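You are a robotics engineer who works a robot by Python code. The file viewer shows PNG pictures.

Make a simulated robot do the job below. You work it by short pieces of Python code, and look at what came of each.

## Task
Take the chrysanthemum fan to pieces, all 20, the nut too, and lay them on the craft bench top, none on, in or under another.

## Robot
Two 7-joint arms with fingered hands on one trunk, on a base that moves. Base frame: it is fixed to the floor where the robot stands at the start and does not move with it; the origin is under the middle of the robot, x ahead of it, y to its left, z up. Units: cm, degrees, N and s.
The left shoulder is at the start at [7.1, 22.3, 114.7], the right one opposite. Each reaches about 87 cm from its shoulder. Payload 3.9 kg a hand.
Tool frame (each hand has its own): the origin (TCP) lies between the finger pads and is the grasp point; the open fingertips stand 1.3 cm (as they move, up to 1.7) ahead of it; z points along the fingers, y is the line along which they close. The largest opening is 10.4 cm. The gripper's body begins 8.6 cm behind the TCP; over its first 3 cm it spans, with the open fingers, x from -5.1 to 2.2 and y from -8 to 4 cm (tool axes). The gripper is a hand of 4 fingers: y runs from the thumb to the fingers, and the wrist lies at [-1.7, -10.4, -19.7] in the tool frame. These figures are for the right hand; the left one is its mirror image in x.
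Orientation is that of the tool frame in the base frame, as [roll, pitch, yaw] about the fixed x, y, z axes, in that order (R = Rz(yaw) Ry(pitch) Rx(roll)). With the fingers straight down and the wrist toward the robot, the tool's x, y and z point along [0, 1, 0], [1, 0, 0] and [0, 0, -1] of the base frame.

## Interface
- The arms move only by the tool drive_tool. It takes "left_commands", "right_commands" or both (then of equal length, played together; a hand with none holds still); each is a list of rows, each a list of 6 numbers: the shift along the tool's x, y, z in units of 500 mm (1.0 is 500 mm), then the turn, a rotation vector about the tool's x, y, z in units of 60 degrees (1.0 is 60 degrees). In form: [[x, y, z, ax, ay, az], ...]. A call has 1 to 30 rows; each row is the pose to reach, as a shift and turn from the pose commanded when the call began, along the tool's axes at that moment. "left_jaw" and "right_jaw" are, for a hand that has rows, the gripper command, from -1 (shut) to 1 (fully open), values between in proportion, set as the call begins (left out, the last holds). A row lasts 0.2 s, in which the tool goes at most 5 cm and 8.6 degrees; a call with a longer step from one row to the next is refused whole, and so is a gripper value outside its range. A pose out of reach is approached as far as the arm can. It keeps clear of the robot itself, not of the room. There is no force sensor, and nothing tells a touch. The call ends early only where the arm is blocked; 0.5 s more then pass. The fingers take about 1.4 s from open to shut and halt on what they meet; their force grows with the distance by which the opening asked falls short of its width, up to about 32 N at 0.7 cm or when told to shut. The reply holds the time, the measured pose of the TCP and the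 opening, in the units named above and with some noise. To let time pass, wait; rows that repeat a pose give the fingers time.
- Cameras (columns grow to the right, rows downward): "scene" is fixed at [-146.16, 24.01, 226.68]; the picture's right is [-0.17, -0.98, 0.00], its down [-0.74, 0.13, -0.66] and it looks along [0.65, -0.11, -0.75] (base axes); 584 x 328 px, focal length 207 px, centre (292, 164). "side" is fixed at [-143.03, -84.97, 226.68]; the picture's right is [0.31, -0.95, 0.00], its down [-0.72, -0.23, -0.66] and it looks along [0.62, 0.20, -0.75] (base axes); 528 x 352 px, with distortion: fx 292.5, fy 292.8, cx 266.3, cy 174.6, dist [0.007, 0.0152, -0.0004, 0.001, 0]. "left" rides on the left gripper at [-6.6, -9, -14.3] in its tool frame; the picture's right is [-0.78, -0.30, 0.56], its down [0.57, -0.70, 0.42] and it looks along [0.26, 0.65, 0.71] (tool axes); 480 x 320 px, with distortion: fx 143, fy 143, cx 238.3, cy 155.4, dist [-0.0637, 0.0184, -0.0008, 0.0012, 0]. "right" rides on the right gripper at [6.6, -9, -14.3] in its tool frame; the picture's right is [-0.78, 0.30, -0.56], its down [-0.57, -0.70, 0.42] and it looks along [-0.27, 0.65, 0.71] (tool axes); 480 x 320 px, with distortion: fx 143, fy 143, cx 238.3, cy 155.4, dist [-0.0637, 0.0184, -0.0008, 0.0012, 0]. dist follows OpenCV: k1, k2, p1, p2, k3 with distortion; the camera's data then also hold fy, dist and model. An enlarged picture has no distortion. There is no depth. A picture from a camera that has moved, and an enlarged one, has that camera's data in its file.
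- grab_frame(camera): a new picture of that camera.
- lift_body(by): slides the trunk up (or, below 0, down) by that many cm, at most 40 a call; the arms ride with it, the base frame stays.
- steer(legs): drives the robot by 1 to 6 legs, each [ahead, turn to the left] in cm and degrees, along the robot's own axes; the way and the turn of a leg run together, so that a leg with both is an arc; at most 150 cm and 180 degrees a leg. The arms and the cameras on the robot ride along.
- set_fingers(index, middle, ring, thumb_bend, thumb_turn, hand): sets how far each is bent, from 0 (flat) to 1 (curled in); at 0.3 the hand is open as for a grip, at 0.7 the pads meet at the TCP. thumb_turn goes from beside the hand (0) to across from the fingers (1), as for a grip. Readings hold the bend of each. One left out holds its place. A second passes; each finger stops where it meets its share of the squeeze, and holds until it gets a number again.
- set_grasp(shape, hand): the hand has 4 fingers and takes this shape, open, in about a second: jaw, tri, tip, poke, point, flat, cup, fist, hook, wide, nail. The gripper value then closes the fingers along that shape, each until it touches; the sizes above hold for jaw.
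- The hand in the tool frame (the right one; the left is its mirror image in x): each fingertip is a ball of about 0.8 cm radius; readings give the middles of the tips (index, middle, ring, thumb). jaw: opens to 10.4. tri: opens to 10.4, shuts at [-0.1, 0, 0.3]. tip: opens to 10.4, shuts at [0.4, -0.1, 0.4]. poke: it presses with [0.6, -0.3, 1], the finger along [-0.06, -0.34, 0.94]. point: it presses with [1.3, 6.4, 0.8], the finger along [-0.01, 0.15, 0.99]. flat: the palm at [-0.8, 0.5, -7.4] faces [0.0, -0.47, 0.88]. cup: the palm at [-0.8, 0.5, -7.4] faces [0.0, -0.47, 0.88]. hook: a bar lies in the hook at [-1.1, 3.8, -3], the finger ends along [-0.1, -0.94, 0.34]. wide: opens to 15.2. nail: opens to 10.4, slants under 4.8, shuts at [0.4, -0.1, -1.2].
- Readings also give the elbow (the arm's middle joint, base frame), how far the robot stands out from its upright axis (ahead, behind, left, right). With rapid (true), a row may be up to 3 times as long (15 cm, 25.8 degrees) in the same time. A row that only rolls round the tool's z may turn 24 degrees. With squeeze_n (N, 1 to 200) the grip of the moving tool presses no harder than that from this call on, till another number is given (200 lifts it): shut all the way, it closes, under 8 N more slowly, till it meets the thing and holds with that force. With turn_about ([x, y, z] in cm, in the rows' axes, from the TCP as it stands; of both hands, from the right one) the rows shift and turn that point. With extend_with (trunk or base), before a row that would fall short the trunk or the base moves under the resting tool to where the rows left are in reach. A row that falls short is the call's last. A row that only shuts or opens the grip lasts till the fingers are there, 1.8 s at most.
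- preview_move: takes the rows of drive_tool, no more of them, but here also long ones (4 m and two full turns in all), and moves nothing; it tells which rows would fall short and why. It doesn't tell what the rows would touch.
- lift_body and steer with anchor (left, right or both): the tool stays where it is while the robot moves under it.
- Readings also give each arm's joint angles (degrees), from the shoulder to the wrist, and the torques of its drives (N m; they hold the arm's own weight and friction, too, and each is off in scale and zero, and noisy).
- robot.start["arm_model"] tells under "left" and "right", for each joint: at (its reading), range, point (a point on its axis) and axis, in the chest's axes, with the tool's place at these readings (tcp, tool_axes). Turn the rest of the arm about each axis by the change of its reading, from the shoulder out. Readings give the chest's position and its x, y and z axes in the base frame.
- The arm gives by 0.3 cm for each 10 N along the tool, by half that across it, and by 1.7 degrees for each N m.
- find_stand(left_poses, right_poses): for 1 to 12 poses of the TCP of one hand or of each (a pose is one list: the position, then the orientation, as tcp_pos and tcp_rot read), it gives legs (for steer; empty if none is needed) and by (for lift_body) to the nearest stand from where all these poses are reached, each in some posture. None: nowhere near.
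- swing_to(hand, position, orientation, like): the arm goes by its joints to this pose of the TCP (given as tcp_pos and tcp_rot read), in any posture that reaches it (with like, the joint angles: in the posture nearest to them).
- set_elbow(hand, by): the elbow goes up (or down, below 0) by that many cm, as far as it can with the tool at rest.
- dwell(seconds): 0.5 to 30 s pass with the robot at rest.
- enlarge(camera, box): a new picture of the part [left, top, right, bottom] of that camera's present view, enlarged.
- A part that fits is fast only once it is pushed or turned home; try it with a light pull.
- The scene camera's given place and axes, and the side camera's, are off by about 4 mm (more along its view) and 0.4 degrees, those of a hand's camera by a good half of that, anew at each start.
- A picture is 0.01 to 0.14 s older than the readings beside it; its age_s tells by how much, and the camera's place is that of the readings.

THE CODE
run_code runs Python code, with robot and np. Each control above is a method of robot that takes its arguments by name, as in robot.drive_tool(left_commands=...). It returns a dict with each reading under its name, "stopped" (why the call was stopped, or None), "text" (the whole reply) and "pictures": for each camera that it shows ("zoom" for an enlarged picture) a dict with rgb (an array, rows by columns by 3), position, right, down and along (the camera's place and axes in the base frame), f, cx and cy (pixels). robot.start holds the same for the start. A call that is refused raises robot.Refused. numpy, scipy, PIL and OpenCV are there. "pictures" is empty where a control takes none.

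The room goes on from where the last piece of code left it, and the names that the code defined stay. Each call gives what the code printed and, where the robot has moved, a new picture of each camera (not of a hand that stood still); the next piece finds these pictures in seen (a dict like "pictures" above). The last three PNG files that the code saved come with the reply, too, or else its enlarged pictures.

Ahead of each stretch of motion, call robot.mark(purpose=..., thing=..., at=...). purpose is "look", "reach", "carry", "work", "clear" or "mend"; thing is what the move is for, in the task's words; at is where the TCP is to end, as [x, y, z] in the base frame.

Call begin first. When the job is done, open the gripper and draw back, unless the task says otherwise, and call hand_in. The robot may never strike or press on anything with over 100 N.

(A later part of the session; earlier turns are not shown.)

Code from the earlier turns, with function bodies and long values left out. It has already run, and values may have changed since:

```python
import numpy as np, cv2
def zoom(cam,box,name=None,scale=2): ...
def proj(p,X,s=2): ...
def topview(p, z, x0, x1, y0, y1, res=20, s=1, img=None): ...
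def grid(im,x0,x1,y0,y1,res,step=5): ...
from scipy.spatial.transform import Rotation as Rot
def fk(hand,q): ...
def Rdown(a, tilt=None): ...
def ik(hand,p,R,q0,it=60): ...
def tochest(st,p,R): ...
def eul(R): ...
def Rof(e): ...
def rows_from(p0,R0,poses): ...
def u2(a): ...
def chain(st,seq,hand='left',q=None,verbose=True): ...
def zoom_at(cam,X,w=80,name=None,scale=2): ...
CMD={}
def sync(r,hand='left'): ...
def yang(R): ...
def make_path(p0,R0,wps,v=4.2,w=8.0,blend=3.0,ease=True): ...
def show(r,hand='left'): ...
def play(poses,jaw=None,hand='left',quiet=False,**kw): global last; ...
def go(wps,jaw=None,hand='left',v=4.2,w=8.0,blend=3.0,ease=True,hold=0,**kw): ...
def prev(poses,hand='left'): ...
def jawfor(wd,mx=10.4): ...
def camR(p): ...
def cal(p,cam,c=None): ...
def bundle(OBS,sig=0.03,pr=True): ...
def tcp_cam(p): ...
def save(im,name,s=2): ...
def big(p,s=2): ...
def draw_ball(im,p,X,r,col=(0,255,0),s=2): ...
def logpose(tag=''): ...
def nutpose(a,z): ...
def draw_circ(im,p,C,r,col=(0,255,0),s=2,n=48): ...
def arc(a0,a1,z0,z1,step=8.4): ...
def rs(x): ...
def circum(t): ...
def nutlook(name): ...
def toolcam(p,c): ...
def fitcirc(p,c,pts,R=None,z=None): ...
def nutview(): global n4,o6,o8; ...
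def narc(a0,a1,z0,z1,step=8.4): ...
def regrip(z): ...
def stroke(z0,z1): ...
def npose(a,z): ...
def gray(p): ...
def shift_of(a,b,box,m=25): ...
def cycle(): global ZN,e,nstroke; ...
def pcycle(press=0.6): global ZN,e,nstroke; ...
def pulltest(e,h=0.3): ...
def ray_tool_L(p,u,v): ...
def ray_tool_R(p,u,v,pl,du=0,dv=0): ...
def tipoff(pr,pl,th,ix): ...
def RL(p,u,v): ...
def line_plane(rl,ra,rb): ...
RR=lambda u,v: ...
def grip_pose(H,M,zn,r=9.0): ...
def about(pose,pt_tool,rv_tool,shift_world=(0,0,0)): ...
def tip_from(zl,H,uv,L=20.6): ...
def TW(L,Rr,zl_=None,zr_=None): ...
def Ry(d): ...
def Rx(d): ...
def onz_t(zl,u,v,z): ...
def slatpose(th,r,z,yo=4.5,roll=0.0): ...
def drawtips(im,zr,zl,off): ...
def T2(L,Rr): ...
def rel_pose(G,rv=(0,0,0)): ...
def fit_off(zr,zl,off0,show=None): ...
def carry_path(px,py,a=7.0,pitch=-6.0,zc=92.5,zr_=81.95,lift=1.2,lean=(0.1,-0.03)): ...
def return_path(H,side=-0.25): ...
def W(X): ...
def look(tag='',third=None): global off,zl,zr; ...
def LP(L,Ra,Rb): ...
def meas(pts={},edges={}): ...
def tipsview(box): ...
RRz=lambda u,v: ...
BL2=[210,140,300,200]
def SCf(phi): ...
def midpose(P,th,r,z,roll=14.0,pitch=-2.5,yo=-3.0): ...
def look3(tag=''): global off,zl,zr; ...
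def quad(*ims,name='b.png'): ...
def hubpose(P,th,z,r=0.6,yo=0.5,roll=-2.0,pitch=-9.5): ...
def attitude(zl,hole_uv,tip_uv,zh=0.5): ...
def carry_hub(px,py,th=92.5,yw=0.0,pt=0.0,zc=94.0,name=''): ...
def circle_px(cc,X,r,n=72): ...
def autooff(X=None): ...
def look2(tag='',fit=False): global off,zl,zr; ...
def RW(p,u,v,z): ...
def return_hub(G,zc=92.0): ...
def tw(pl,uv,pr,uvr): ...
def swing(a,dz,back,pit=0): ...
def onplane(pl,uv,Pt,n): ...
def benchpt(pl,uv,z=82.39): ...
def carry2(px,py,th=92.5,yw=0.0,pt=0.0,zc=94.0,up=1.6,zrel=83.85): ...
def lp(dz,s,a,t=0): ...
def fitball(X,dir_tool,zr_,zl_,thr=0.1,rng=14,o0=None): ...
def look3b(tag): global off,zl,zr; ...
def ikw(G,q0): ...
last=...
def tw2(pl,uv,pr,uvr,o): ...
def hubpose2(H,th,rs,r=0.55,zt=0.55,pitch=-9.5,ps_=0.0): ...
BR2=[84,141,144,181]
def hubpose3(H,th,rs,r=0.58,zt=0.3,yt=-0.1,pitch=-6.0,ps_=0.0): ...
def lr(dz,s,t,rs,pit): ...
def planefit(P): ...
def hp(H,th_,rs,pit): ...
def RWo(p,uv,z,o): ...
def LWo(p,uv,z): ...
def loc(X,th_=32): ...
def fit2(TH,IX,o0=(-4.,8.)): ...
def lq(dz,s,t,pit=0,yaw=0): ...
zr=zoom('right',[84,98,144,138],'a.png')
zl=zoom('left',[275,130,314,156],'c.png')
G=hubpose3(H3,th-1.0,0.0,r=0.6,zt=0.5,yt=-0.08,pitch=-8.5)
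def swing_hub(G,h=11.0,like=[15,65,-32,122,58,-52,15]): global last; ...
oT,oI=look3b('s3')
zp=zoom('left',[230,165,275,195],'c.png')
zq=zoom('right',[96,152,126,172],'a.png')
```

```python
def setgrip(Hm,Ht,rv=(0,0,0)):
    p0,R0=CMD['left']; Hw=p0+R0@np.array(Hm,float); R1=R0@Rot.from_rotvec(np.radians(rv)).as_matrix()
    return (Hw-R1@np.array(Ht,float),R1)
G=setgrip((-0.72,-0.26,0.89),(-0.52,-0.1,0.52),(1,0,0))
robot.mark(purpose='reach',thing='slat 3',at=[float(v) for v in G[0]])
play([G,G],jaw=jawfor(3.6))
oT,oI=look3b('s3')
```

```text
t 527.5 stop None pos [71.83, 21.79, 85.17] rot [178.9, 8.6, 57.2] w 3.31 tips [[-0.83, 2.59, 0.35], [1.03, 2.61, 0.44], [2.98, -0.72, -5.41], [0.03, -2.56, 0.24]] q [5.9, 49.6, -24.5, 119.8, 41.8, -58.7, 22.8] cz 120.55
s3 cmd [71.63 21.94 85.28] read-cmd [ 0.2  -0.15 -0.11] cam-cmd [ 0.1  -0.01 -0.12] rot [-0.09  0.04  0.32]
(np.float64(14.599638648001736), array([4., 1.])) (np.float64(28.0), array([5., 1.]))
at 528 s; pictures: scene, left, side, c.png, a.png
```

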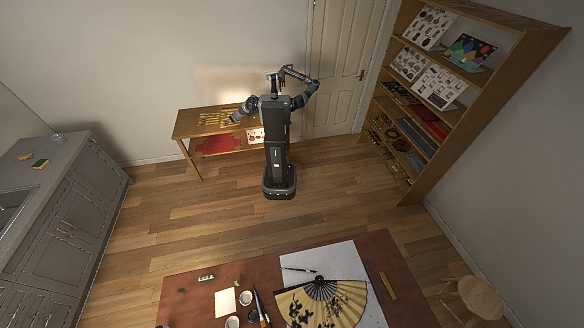

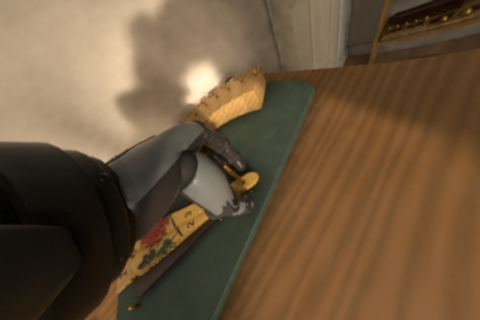

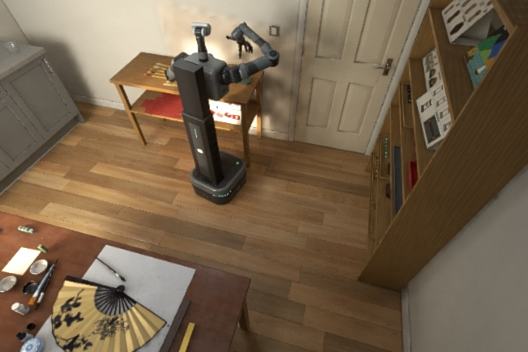

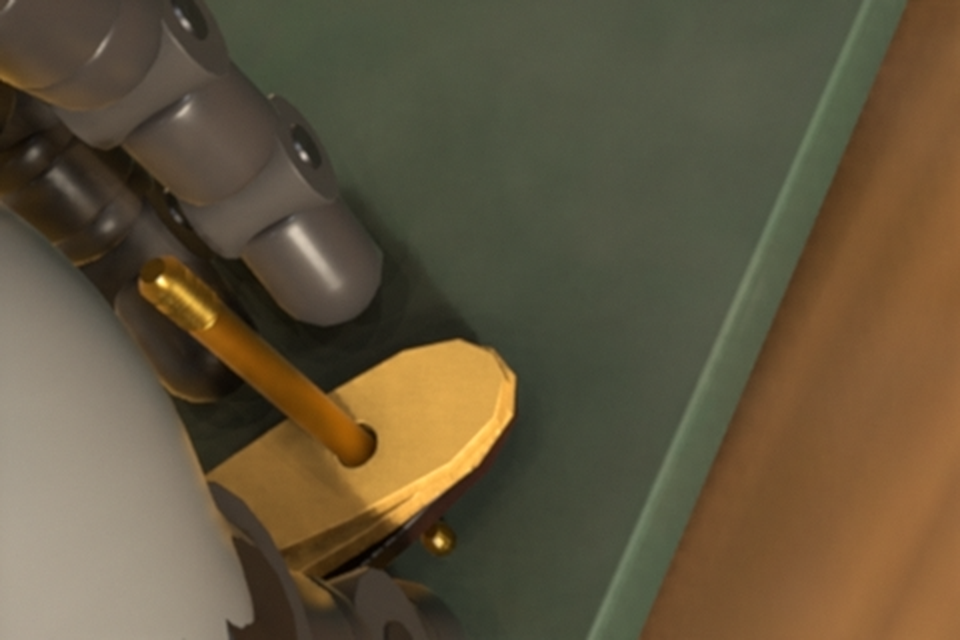

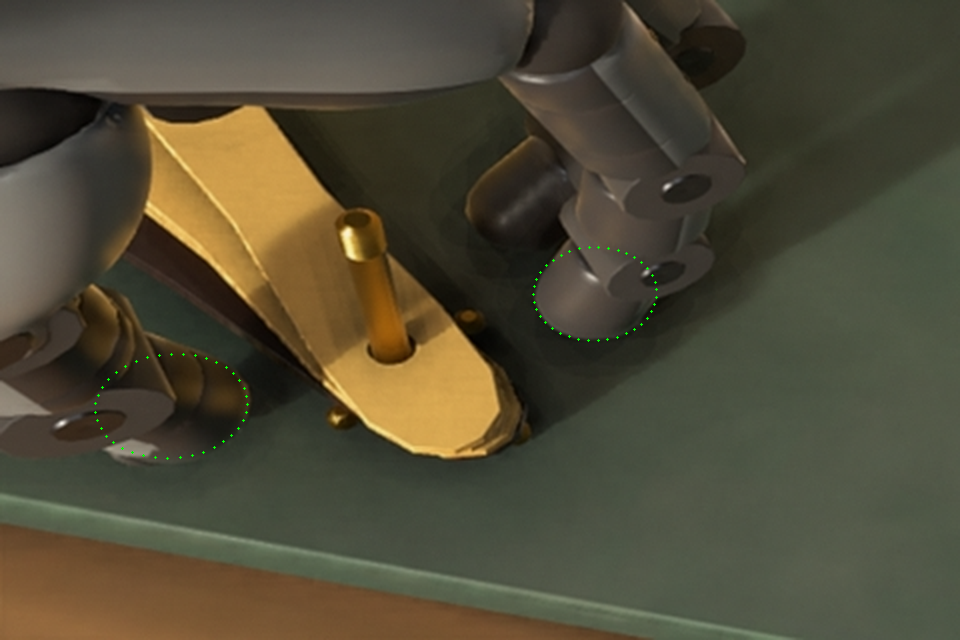

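```python
for o in (oT,oI):
    print(tw2(zl,(355,444),zr,(390,348),o), tw2(zl,(155,272),zr,(358,219),o), tw2(zl,(439,539),zr,(340,417),o))
    print(tw2(zl,(453,457),zr,(366,424),o),tw2(zl,(398,351),zr,(490,372),o),tw2(zl,(458,339),zr,(499,411),o))
```

```text
(array([-0.42, -0.08,  0.47]), [0.06, 0.06], array([71.31, 21.57, 84.87])) (array([-0.88,  0.18, -3.86]), [0.06, 0.06], array([71.56, 21.63, 89.23])) (array([-0.44, -1.03,  1.8 ]), [0.06, 0.06], array([70.41, 21.89, 83.54]))
(array([-1.5 , -0.93,  0.48]), [0.05, 0.05], array([70.01, 21.13, 85.01])) (array([-1.37,  0.77,  0.64]), [0.01, 0.01], array([71.5 , 20.3 , 84.86])) (array([-2.07,  0.52,  0.74]), [0.05, 0.05], array([70.91, 19.84, 84.86]))
(array([-0.42, -0.09,  0.45]), [0.06, 0.06], array([71.3 , 21.58, 84.89])) (array([-0.89,  0.17, -3.87]), [0.06, 0.06], array([71.55, 21.62, 89.24])) (array([-0.45, -1.04,  1.77]), [0.06, 0.06], array([70.4 , 21.89, 83.57]))
(array([-1.51, -0.94,  0.46]), [0.05, 0.05], array([70.  , 21.13, 85.03])) (array([-1.37,  0.75,  0.62]), [0.01, 0.01], array([71.48, 20.31, 84.88])) (array([-2.07,  0.51,  0.72]), [0.05, 0.05], array([70.9 , 19.85, 84.88]))
at 528 s; pictures: none, as the robot has not moved
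```

```python
G=setgrip((-0.42,-0.08,0.46),(-0.45,-0.08,0.53))
robot.mark(purpose='reach',thing='slat 3',at=[float(v) for v in G[0]])
play([G],jaw=-1,squeeze_n=6)
logpose('closed')
zr=zoom('right',BR2,'a.png'); zl=zoom('left',BL2,'c.png'); zl2=zoom('left',[130,150,310,270],'b.png')
```

```text
t 528.8 stop None pos [71.69, 21.99, 85.31] rot [179.0, 8.7, 57.2] w 1.28 tips [[-0.8, 1.22, 0.32], [1.09, 1.21, 0.37], [2.98, -0.72, -5.41], [-0.03, -1.74, 0.24]] q [6.0, 49.8, -24.2, 119.9, 42.2, -59.0, 22.8] cz 120.55
closed cmd [71.65 21.97 85.34] read-cmd [ 0.04  0.02 -0.03] cam-cmd [ 0.2   0.07 -0.09] rot [-0.09  0.21  0.3 ]
at 529 s; pictures: scene, left, side, a.png, c.png, b.png
```

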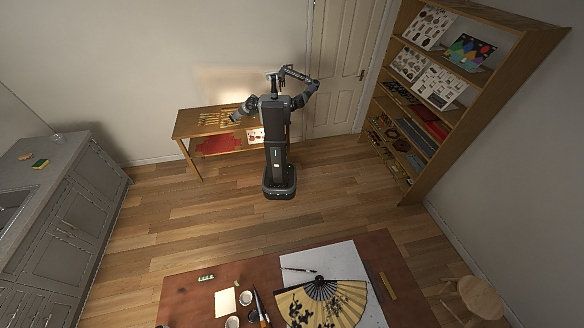

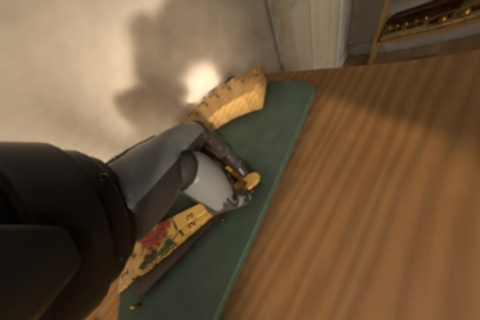

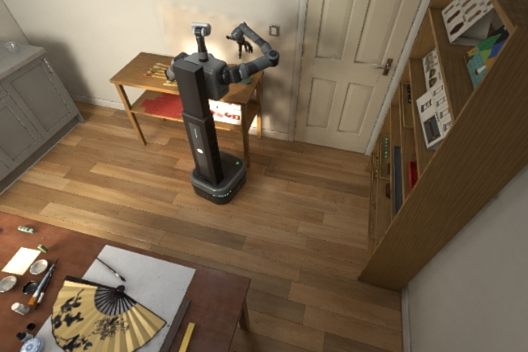

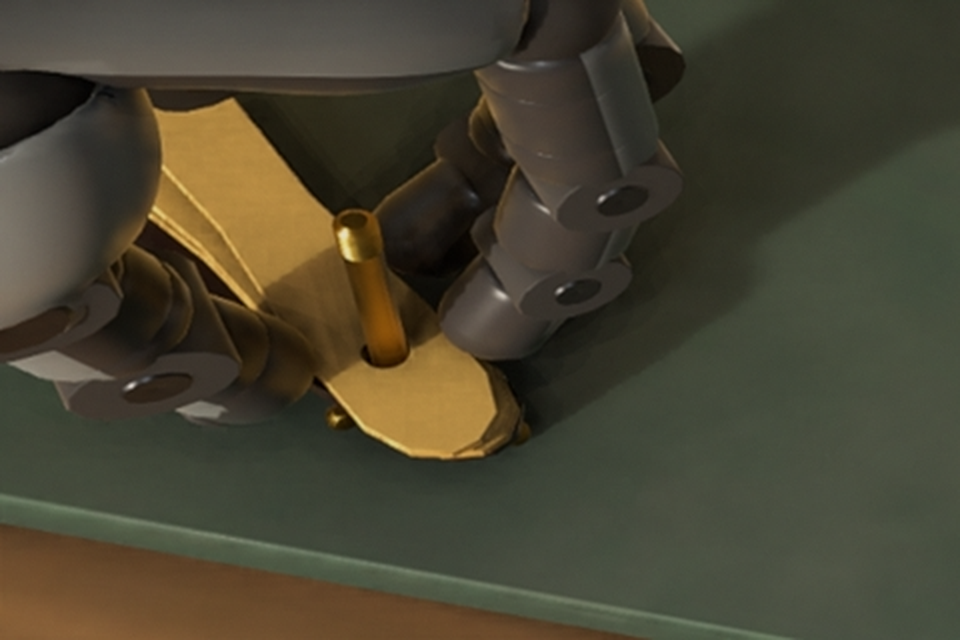

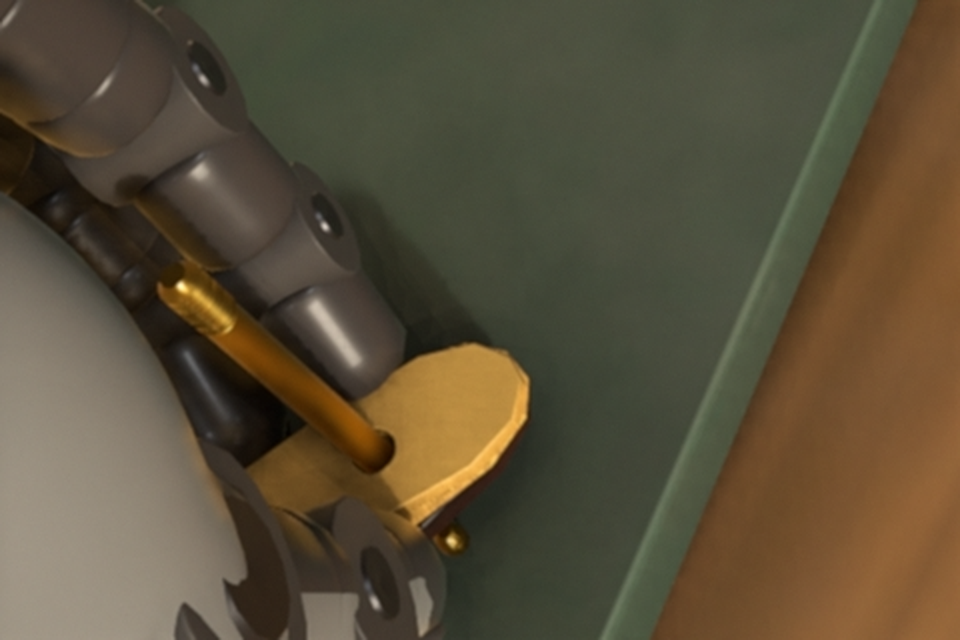

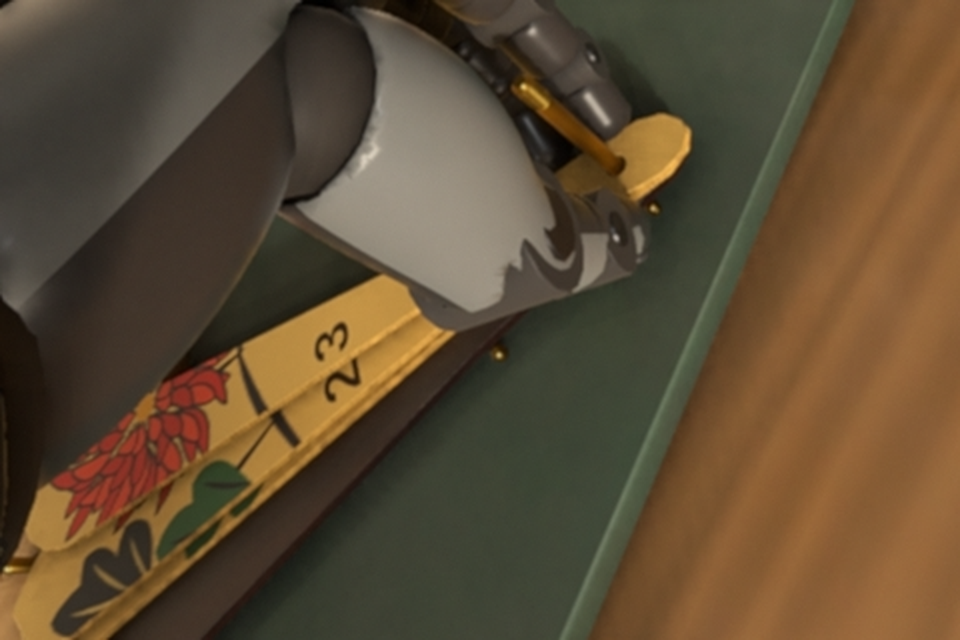

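```python
th=57.0; e=np.r_[u2(th),0]; ey=np.r_[u2(th-90),0]
g0=CMD['left']; HP=np.array([-0.55,-0.18,0.62])
def lq(dz,s,t,pit=0,yaw=0,roll=0):
    Hw=g0[0]+g0[1]@HP
    R=Rot.from_rotvec([0,0,np.radians(yaw)]).as_matrix()@g0[1]@Ry(pit)@Rx(roll)
    return (Hw+e*s+ey*t+[0,0,dz]-R@HP,R)
ps=[lq(0.25,-0.01,0.05,1),lq(0.6,-0.03,0.08,3),lq(1.0,-0.04,0.09,5)]
robot.mark(purpose='carry',thing='slat 3',at=[float(v) for v in ps[-1][0]])
play(ps)
logpose('l')
zr=zoom('right',BR2,'a.png'); zl=zoom('left',BL2,'c.png'); zl2=zoom('left',[130,150,310,270],'b.png')
```

```text
t 529.9 stop None pos [71.81, 21.85, 86.44] rot [179.1, 3.7, 57.4] w 0.89 tips [[-0.83, 0.88, 0.32], [1.13, 0.89, 0.25], [3.0, -0.65, -6.2], [-0.03, -0.85, 0.12]] q [7.2, 50.0, -25.9, 122.3, 36.4, -62.3, 25.3] cz 120.55
l cmd [71.68 21.85 86.39] read-cmd [0.13 0.   0.05] cam-cmd [0.08 0.02 0.15] rot [-0.17  0.32  0.27]
at 530 s; pictures: scene, left, side, a.png, c.png, b.png
```

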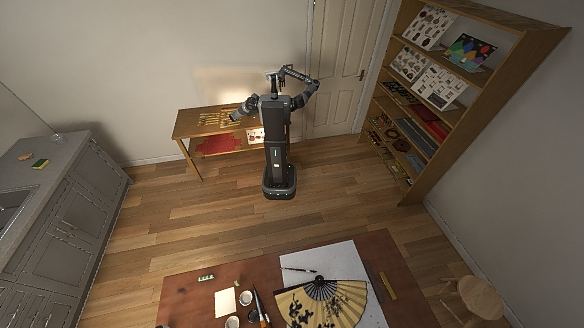

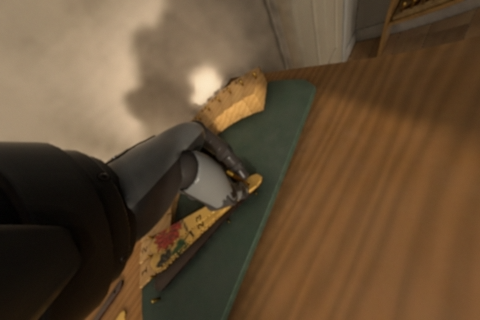

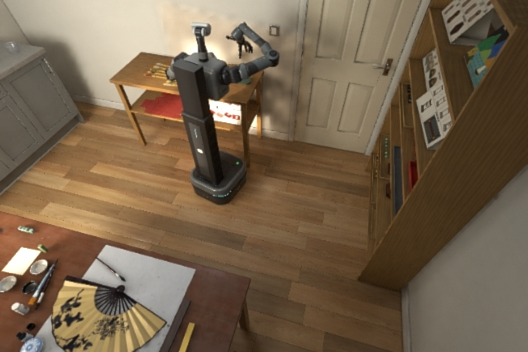

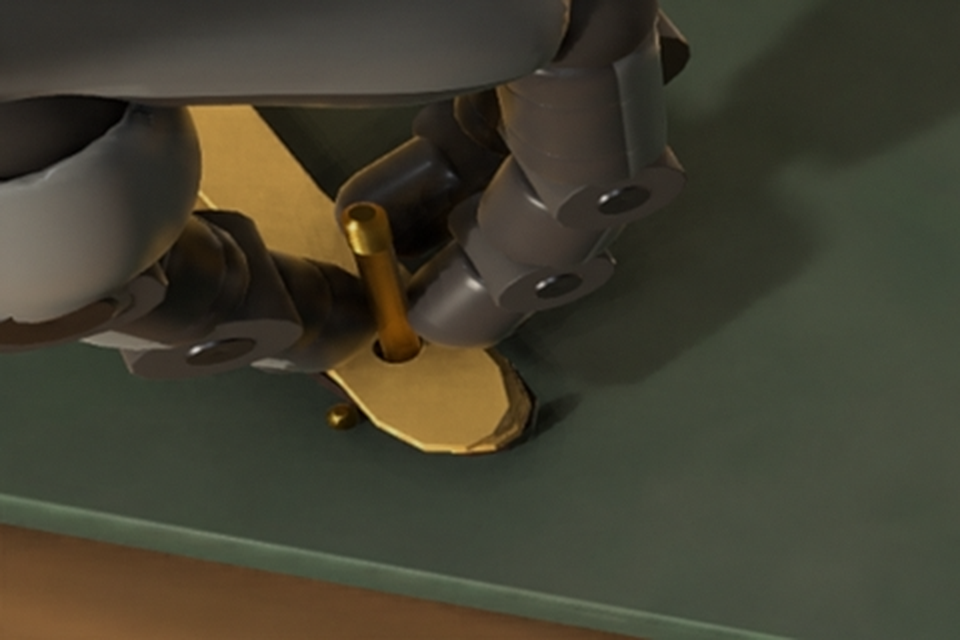

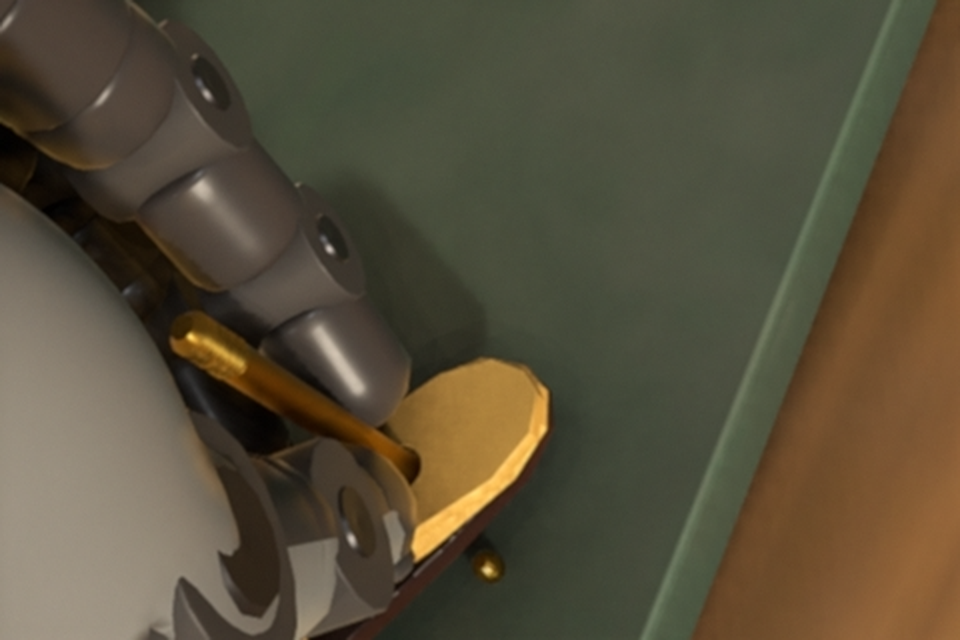

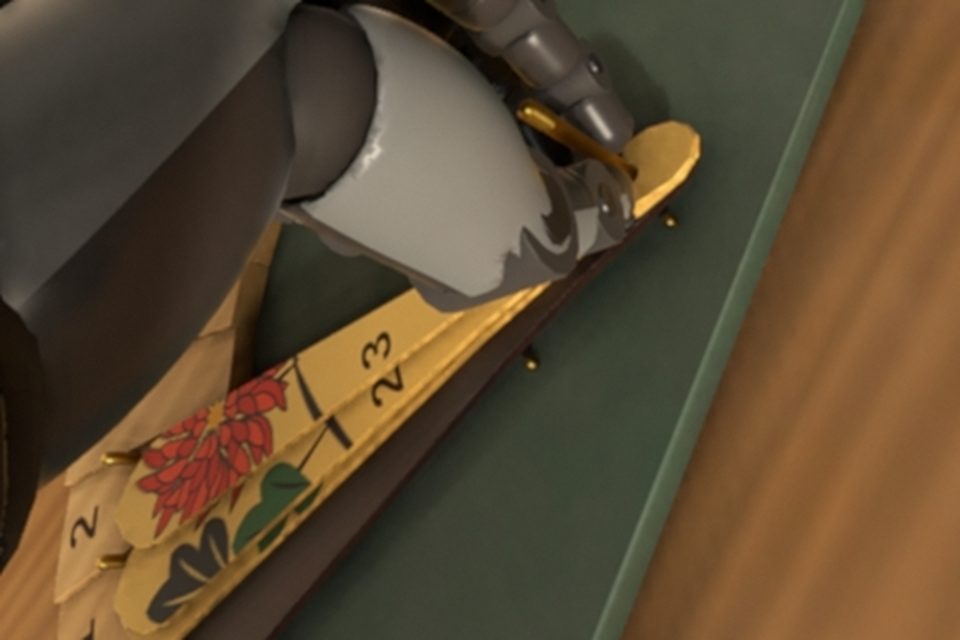

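```python
G1=lq(0.85,-0.04,0.03,4.5)
Gn=lq(-0.1,-0.22,0.03,0)
robot.mark(purpose='mend',thing='slat 3',at=[float(v) for v in Gn[0]])
play([G1],quiet=True)
play([G1,G1,G1,lq(0.5,-0.15,0.03,2),lq(0.1,-0.2,0.03,0.5),Gn,Gn],jaw=jawfor(3.6))
oT,oI=look3b('s3')
```

```text
t 533.4 stop None pos [71.6, 21.64, 85.21] rot [178.7, 8.5, 57.2] w 3.52 tips [[-0.84, 2.6, 0.41], [1.1, 2.53, 0.45], [3.04, -0.74, -5.34], [0.09, -2.56, 0.31]] q [5.7, 49.6, -24.5, 120.1, 41.3, -58.6, 23.1] cz 120.55
s3 cmd [71.56 21.77 85.24] read-cmd [ 0.04 -0.13 -0.03] cam-cmd [ 0.26  0.01 -0.03] rot [-0.05 -0.19  0.33]
(np.float64(18.779907349488877), array([-6.,  7.])) (np.float64(28.0), array([-3.,  6.]))
at 533 s; pictures: scene, left, side, c.png, a.png
```

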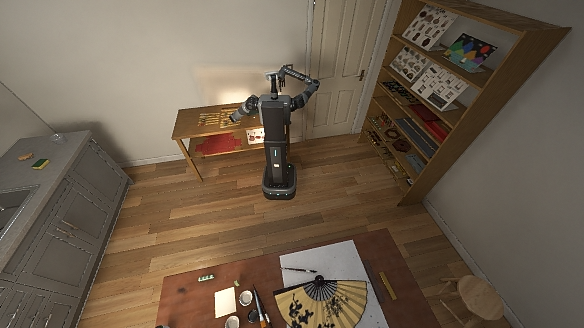

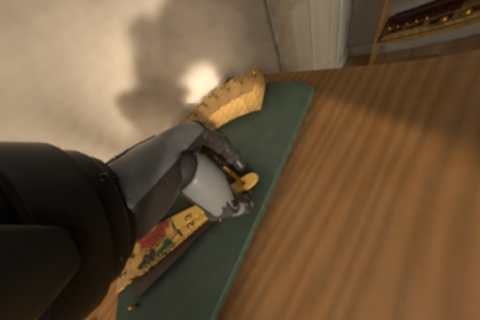

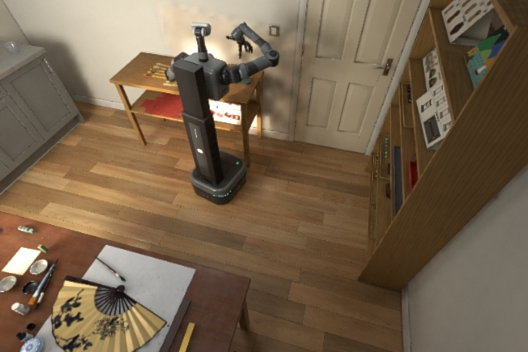

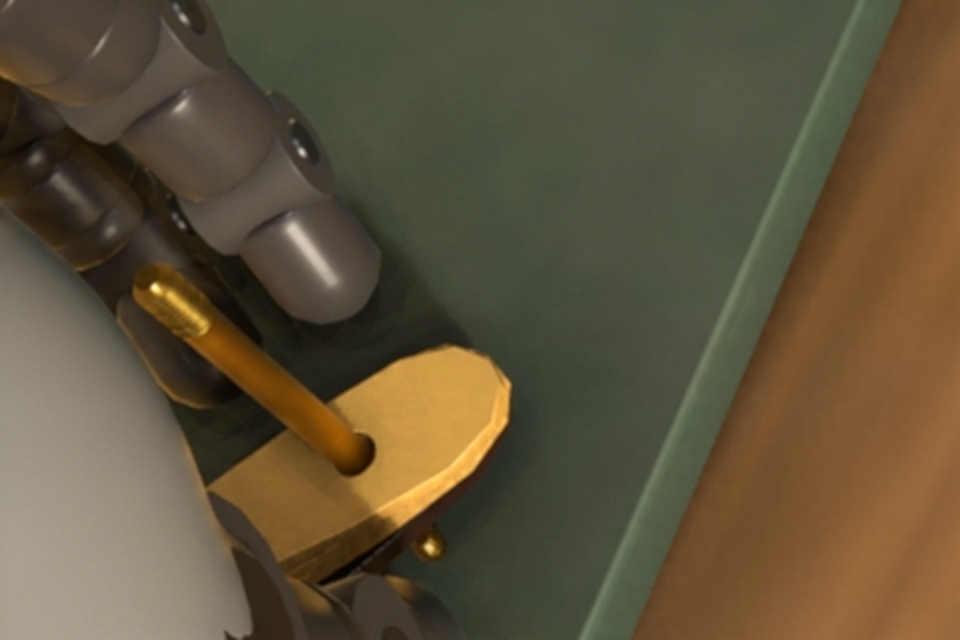

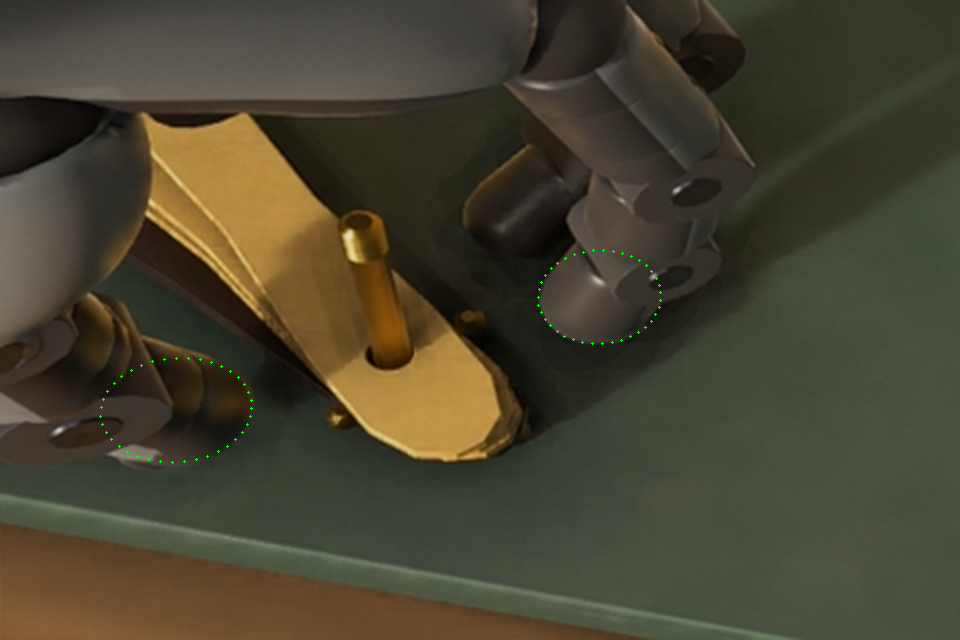

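```python
zp=zoom('left',[228,165,273,195],'c.png'); zq=zoom('right',[96,152,126,172],'a.png')
for o in (oT,oI):
    print(tw2(zl,(353,453),zr,(388,355),o), tw2(zl,(150,281),zr,(360,221),o), tw2(zl,(429,545),zr,(339,418),o))
```

```text
(array([-0.35, -0.14,  0.55]), [0.03, 0.03], array([71.22, 21.48, 84.75])) (array([-0.76,  0.19, -3.77]), [0.06, 0.06], array([71.56, 21.54, 89.08])) (array([-0.32, -1.04,  1.82]), [0.03, 0.03], array([70.39, 21.83, 83.47]))
(array([-0.38, -0.18,  0.48]), [0.02, 0.02], array([71.17, 21.49, 84.82])) (array([-0.78,  0.15, -3.82]), [0.06, 0.06], array([71.52, 21.55, 89.14])) (array([-0.35, -1.08,  1.74]), [0.02, 0.02], array([70.35, 21.84, 83.55]))
at 533 s; pictures: c.png, a.png
```

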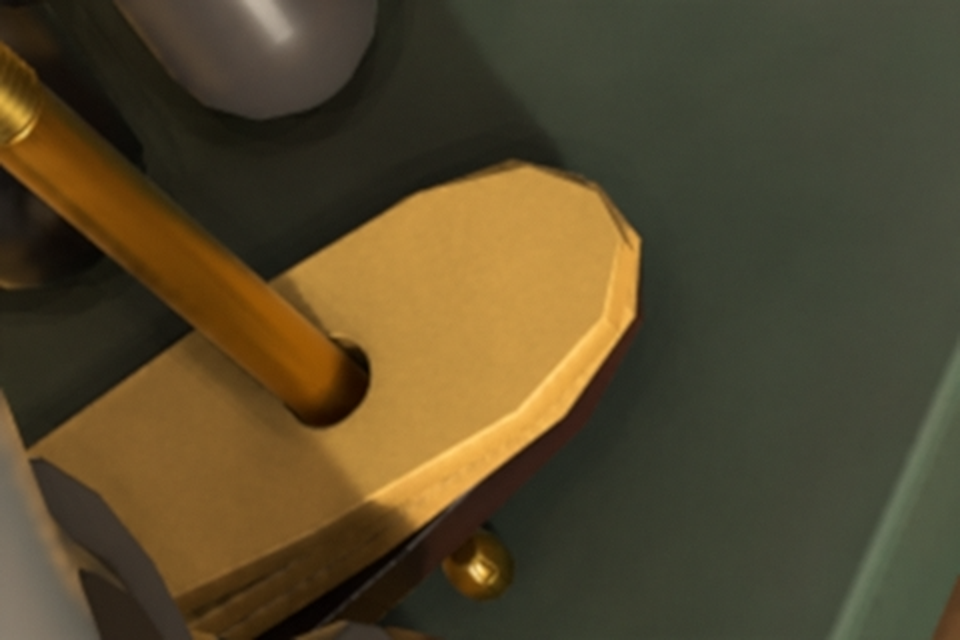

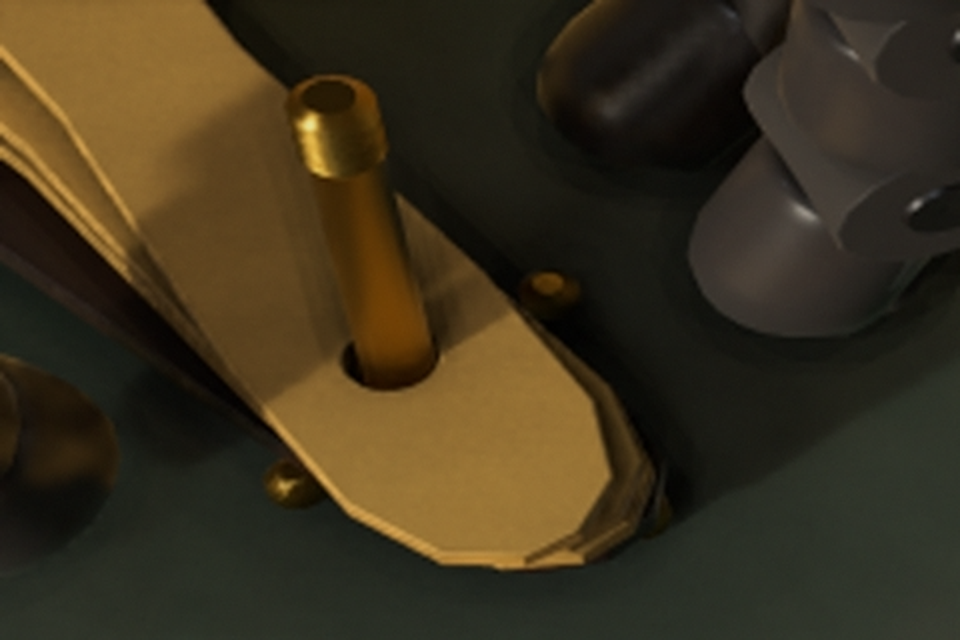

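```python
G=setgrip((-0.36,-0.16,0.51),(-0.4,-0.12,0.44),(1,3,0))
robot.mark(purpose='mend',thing='slat 3',at=[float(v) for v in G[0]])
play([G,G])
oT,oI=look3b('s3')
```

```text
t 534.0 stop None pos [71.33, 21.72, 85.12] rot [-179.9, 5.6, 56.9] w 3.53 tips [[-0.84, 2.6, 0.41], [1.1, 2.53, 0.45], [3.04, -0.74, -5.34], [0.09, -2.56, 0.31]] q [6.7, 49.8, -26.1, 120.7, 38.7, -60.8, 23.9] cz 120.55
s3 cmd [71.54 21.8  85.19] read-cmd [-0.21 -0.08 -0.07] cam-cmd [-0.02  0.01  0.03] rot [-0.18  0.13 -0.17]
(np.float64(22.18923222196198), array([1., 2.])) (np.float64(28.0), array([0., 3.]))
at 534 s; pictures: scene, side, c.png, a.png
```

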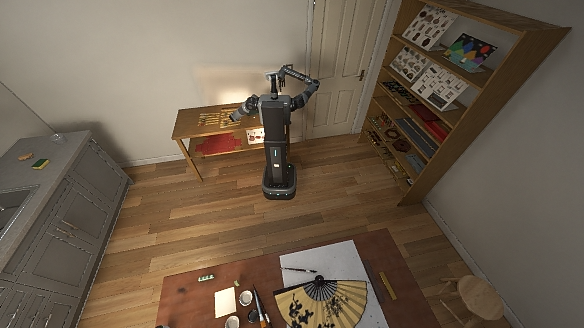

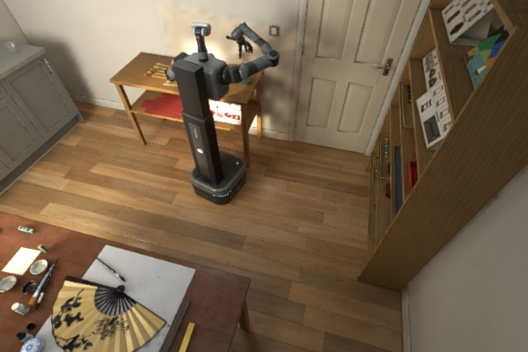

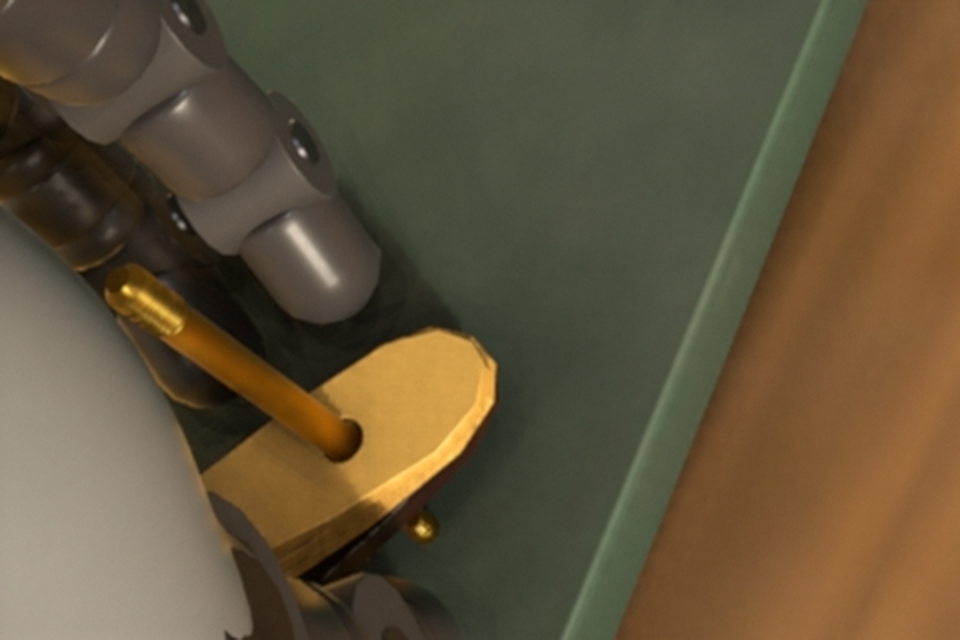

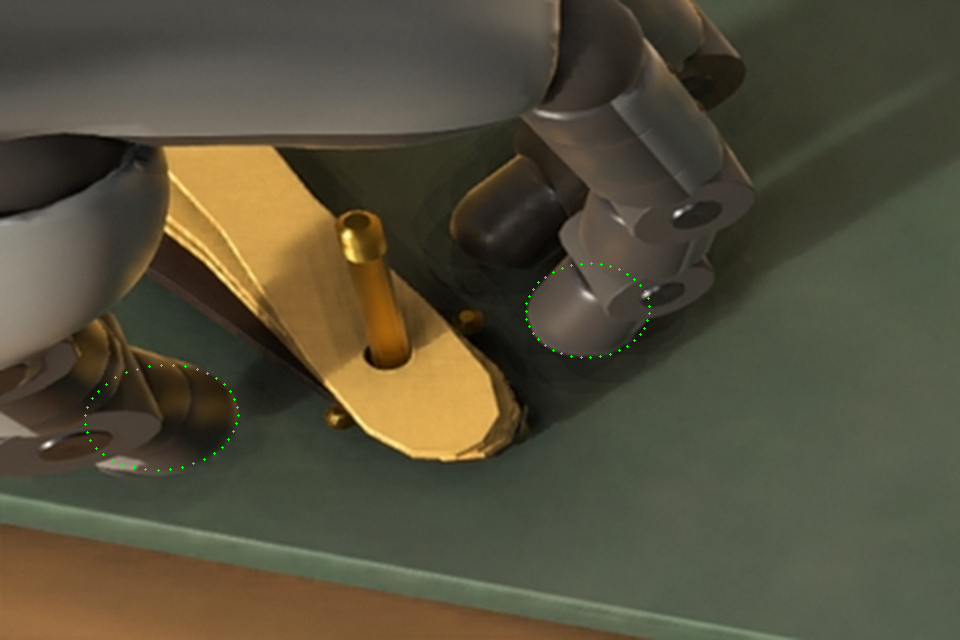

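```python
for o in (oT,oI):
    print(tw2(zl,(341,440),zr,(386,355),o), tw2(zl,(121,282),zr,(358,221),o), tw2(zl,(422,527),zr,(337,417),o))
```

```text
(array([-0.33,  0.01,  0.41]), [0.02, 0.02], array([71.35, 21.48, 84.81])) (array([-0.53,  0.27, -3.92]), [0.05, 0.05], array([71.68, 21.52, 89.14])) (array([-0.36, -0.85,  1.7 ]), [0.03, 0.03], array([70.54, 21.82, 83.53]))
(array([-0.31,  0.03,  0.44]), [0.02, 0.02], array([71.37, 21.49, 84.78])) (array([-0.51,  0.29, -3.9 ]), [0.05, 0.05], array([71.71, 21.53, 89.12])) (array([-0.34, -0.83,  1.72]), [0.04, 0.04], array([70.57, 21.83, 83.51]))
at 534 s; pictures: none, as the robot has not moved
```

```python
robot.mark(purpose='mend',thing='slat 3',at=[float(v) for v in CMD['left'][0]])
play([CMD['left']],jaw=-1,squeeze_n=6)
logpose('closed')
zr=zoom('right',BR2,'a.png'); zl=zoom('left',BL2,'c.png'); zl2=zoom('left',[130,150,310,270],'b.png')
```

```text
t 535.5 stop None pos [71.5, 21.75, 85.11] rot [180.0, 5.7, 56.8] w 1.32 tips [[-0.78, 1.35, 0.42], [1.03, 1.21, 0.39], [3.04, -0.72, -5.74], [-0.05, -1.58, 0.19]] q [6.8, 49.7, -26.0, 120.7, 38.8, -60.8, 23.8] cz 120.56
closed cmd [71.54 21.8  85.19] read-cmd [-0.04 -0.05 -0.08] cam-cmd [0.08 0.03 0.1 ] rot [-0.25  0.05 -0.11]
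at 535 s; pictures: scene, left, side, a.png, c.png, b.png
```

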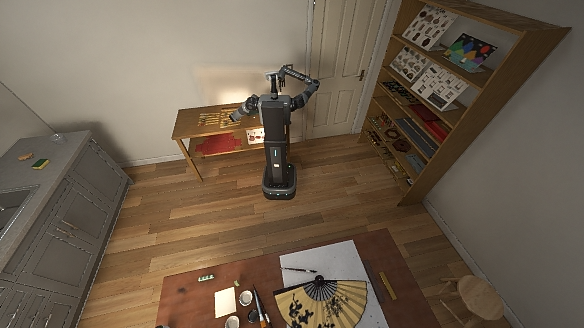

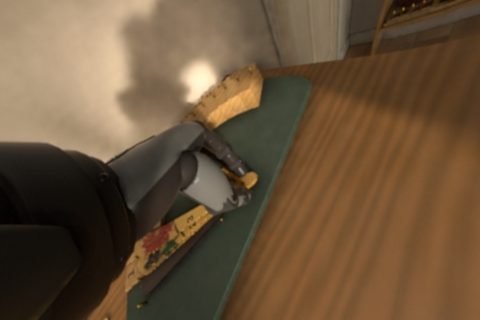

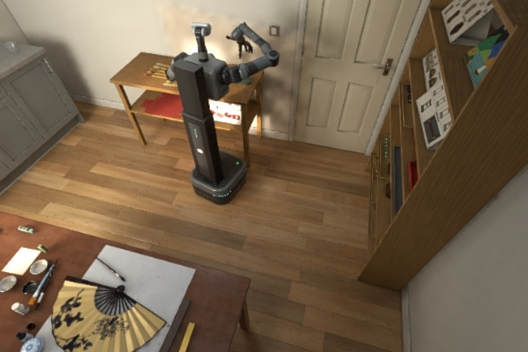

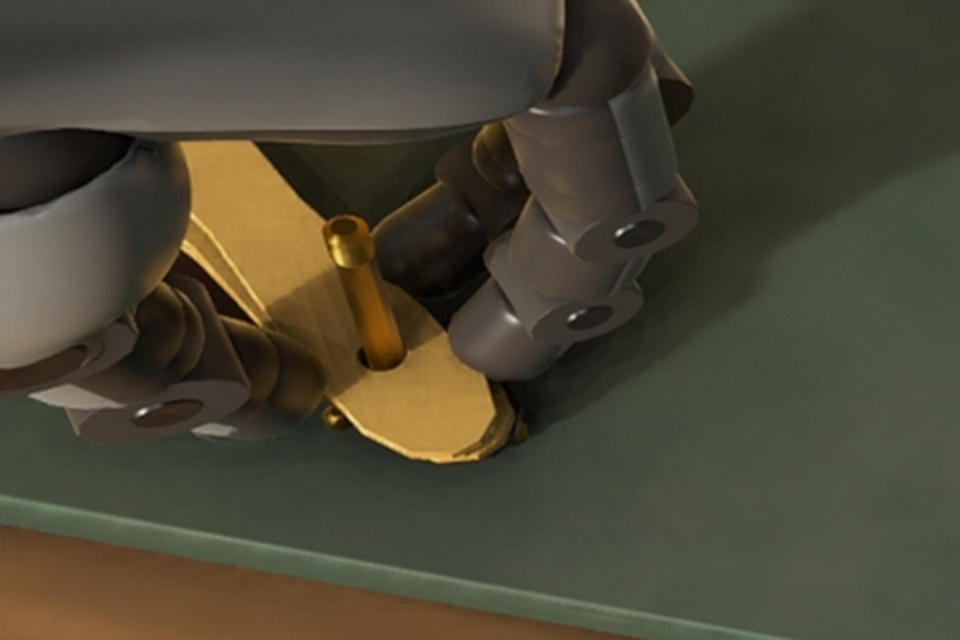

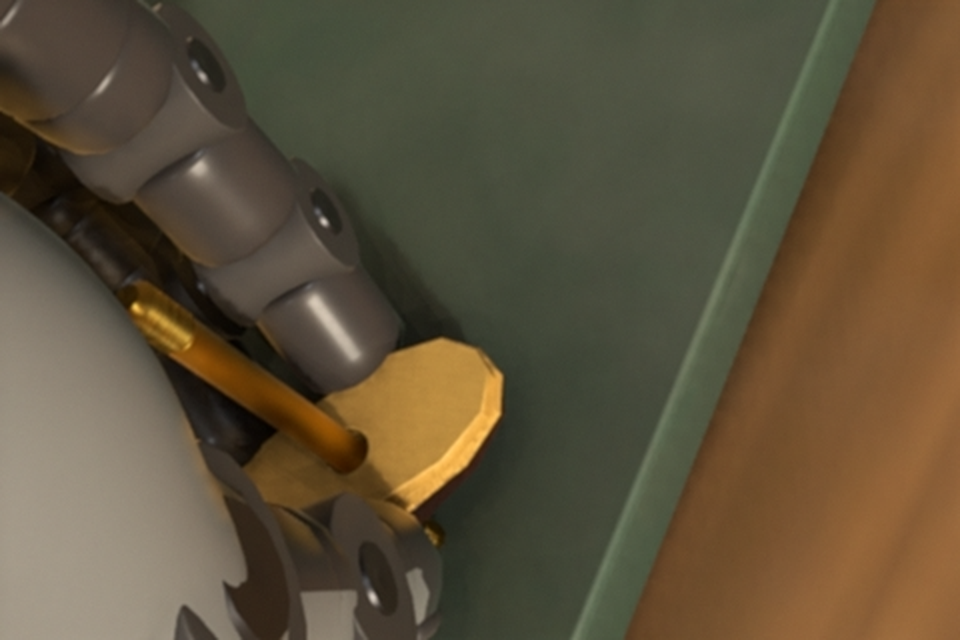

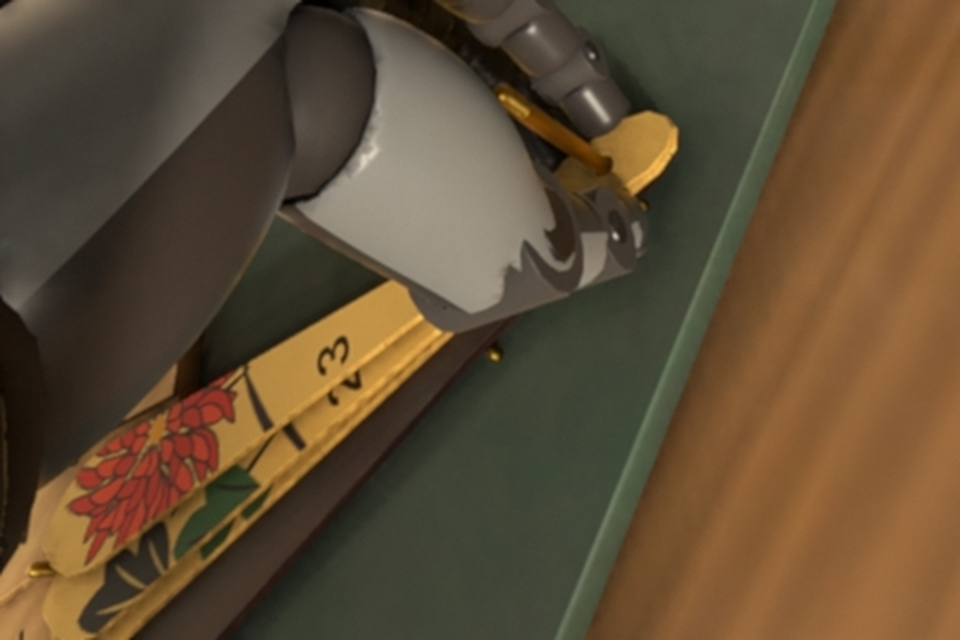

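```python
tp=np.array(last['left_fingertips'])
zrs,zls=zr,zl
oT,oI=fit2(np.array([0,-1.55,0.25]),np.array([-0.8,1.35,0.41]),o0=(0.,3.))
for o in (oT,oI):
    print(tw2(zl,(347,452),zr,(382,356),o), tw2(zl,(133,300),zr,(346,225),o), tw2(zl,(429,533),zr,(336,417),o))
    print(tw2(zl,(443,339),zr,(492,415),o),tw2(zl,(479,411),zr,(408,457),o))
```

```text
(np.float64(19.752117796766097), array([ 5., 11.])) (np.float64(28.0), array([11.,  2.]))
(array([-0.23, -0.06,  0.56]), [0.07, 0.07], array([71.33, 21.59, 84.65])) (array([-0.47,  0.11, -3.8 ]), [0.1, 0.1], array([71.57, 21.65, 89.01])) (array([-0.33, -0.9 ,  1.75]), [0.1, 0.1], array([70.51, 21.87, 83.48]))
(array([-1.9 ,  0.58,  0.62]), [0.08, 0.08], array([70.96, 19.84, 84.75])) (array([-2.01, -0.59,  0.53]), [0.03, 0.03], array([69.93, 20.4 , 84.85]))
(array([-0.37, -0.19,  0.38]), [0.01, 0.01], array([71.16, 21.56, 84.84])) (array([-0.6 , -0.02, -3.92]), [0.06, 0.06], array([71.4 , 21.62, 89.15])) (array([-0.46, -1.03,  1.57]), [0.04, 0.04], array([70.34, 21.85, 83.67]))
(array([-2.01,  0.45,  0.48]), [0.01, 0.01], array([70.8 , 19.83, 84.9 ])) (array([-2.12, -0.71,  0.39]), [0.03, 0.03], array([69.77, 20.38, 85.  ]))
at 535 s; pictures: a.png
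```

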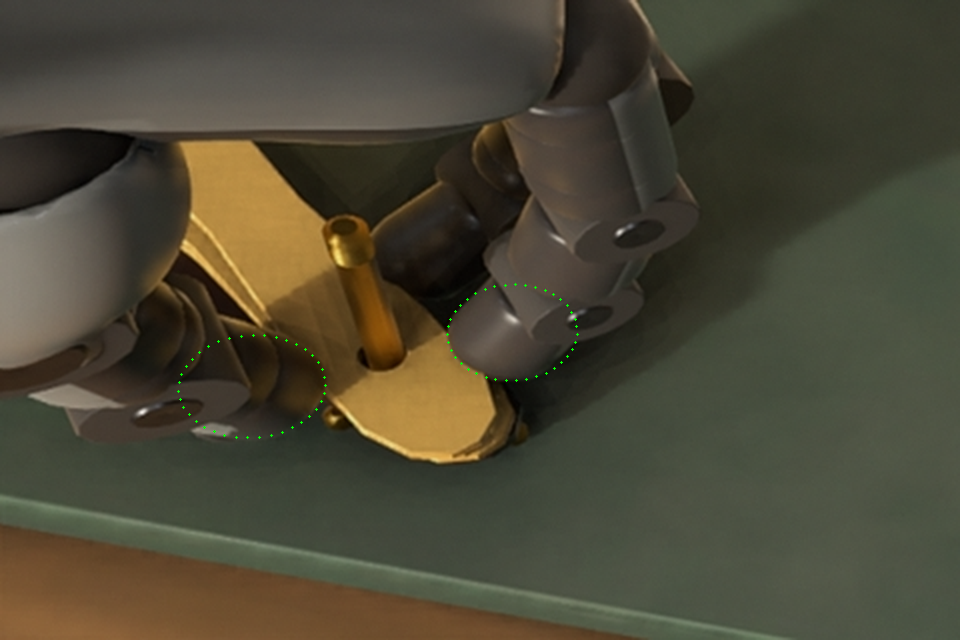

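```python
g0=CMD['left']; HP=np.array([-0.3,-0.12,0.55])
ps=[lq(0.2,0,0.05,0.5),lq(0.55,-0.01,0.08,1.5),lq(0.9,-0.02,0.08,3)]
robot.mark(purpose='carry',thing='slat 3',at=[float(v) for v in ps[-1][0]])
play(ps)
logpose('l')
zr=zoom('right',BR2,'a.png'); zl=zoom('left',BL2,'c.png'); zl2=zoom('left',[130,150,310,270],'b.png')
```

```text
t 536.5 stop None pos [71.65, 21.71, 86.03] rot [179.9, 2.5, 56.9] w 1.32 tips [[-0.78, 1.31, 0.44], [1.03, 1.21, 0.39], [3.03, -0.5, -6.41], [-0.01, -1.57, 0.2]] q [7.8, 49.8, -27.2, 122.1, 35.2, -63.1, 25.4] cz 120.55
l cmd [71.58 21.71 86.1 ] read-cmd [ 0.07 -0.   -0.07] cam-cmd [ 0.02 -0.07  0.05] rot [-0.17 -0.05 -0.02]
at 537 s; pictures: scene, left, side, a.png, c.png, b.png
```

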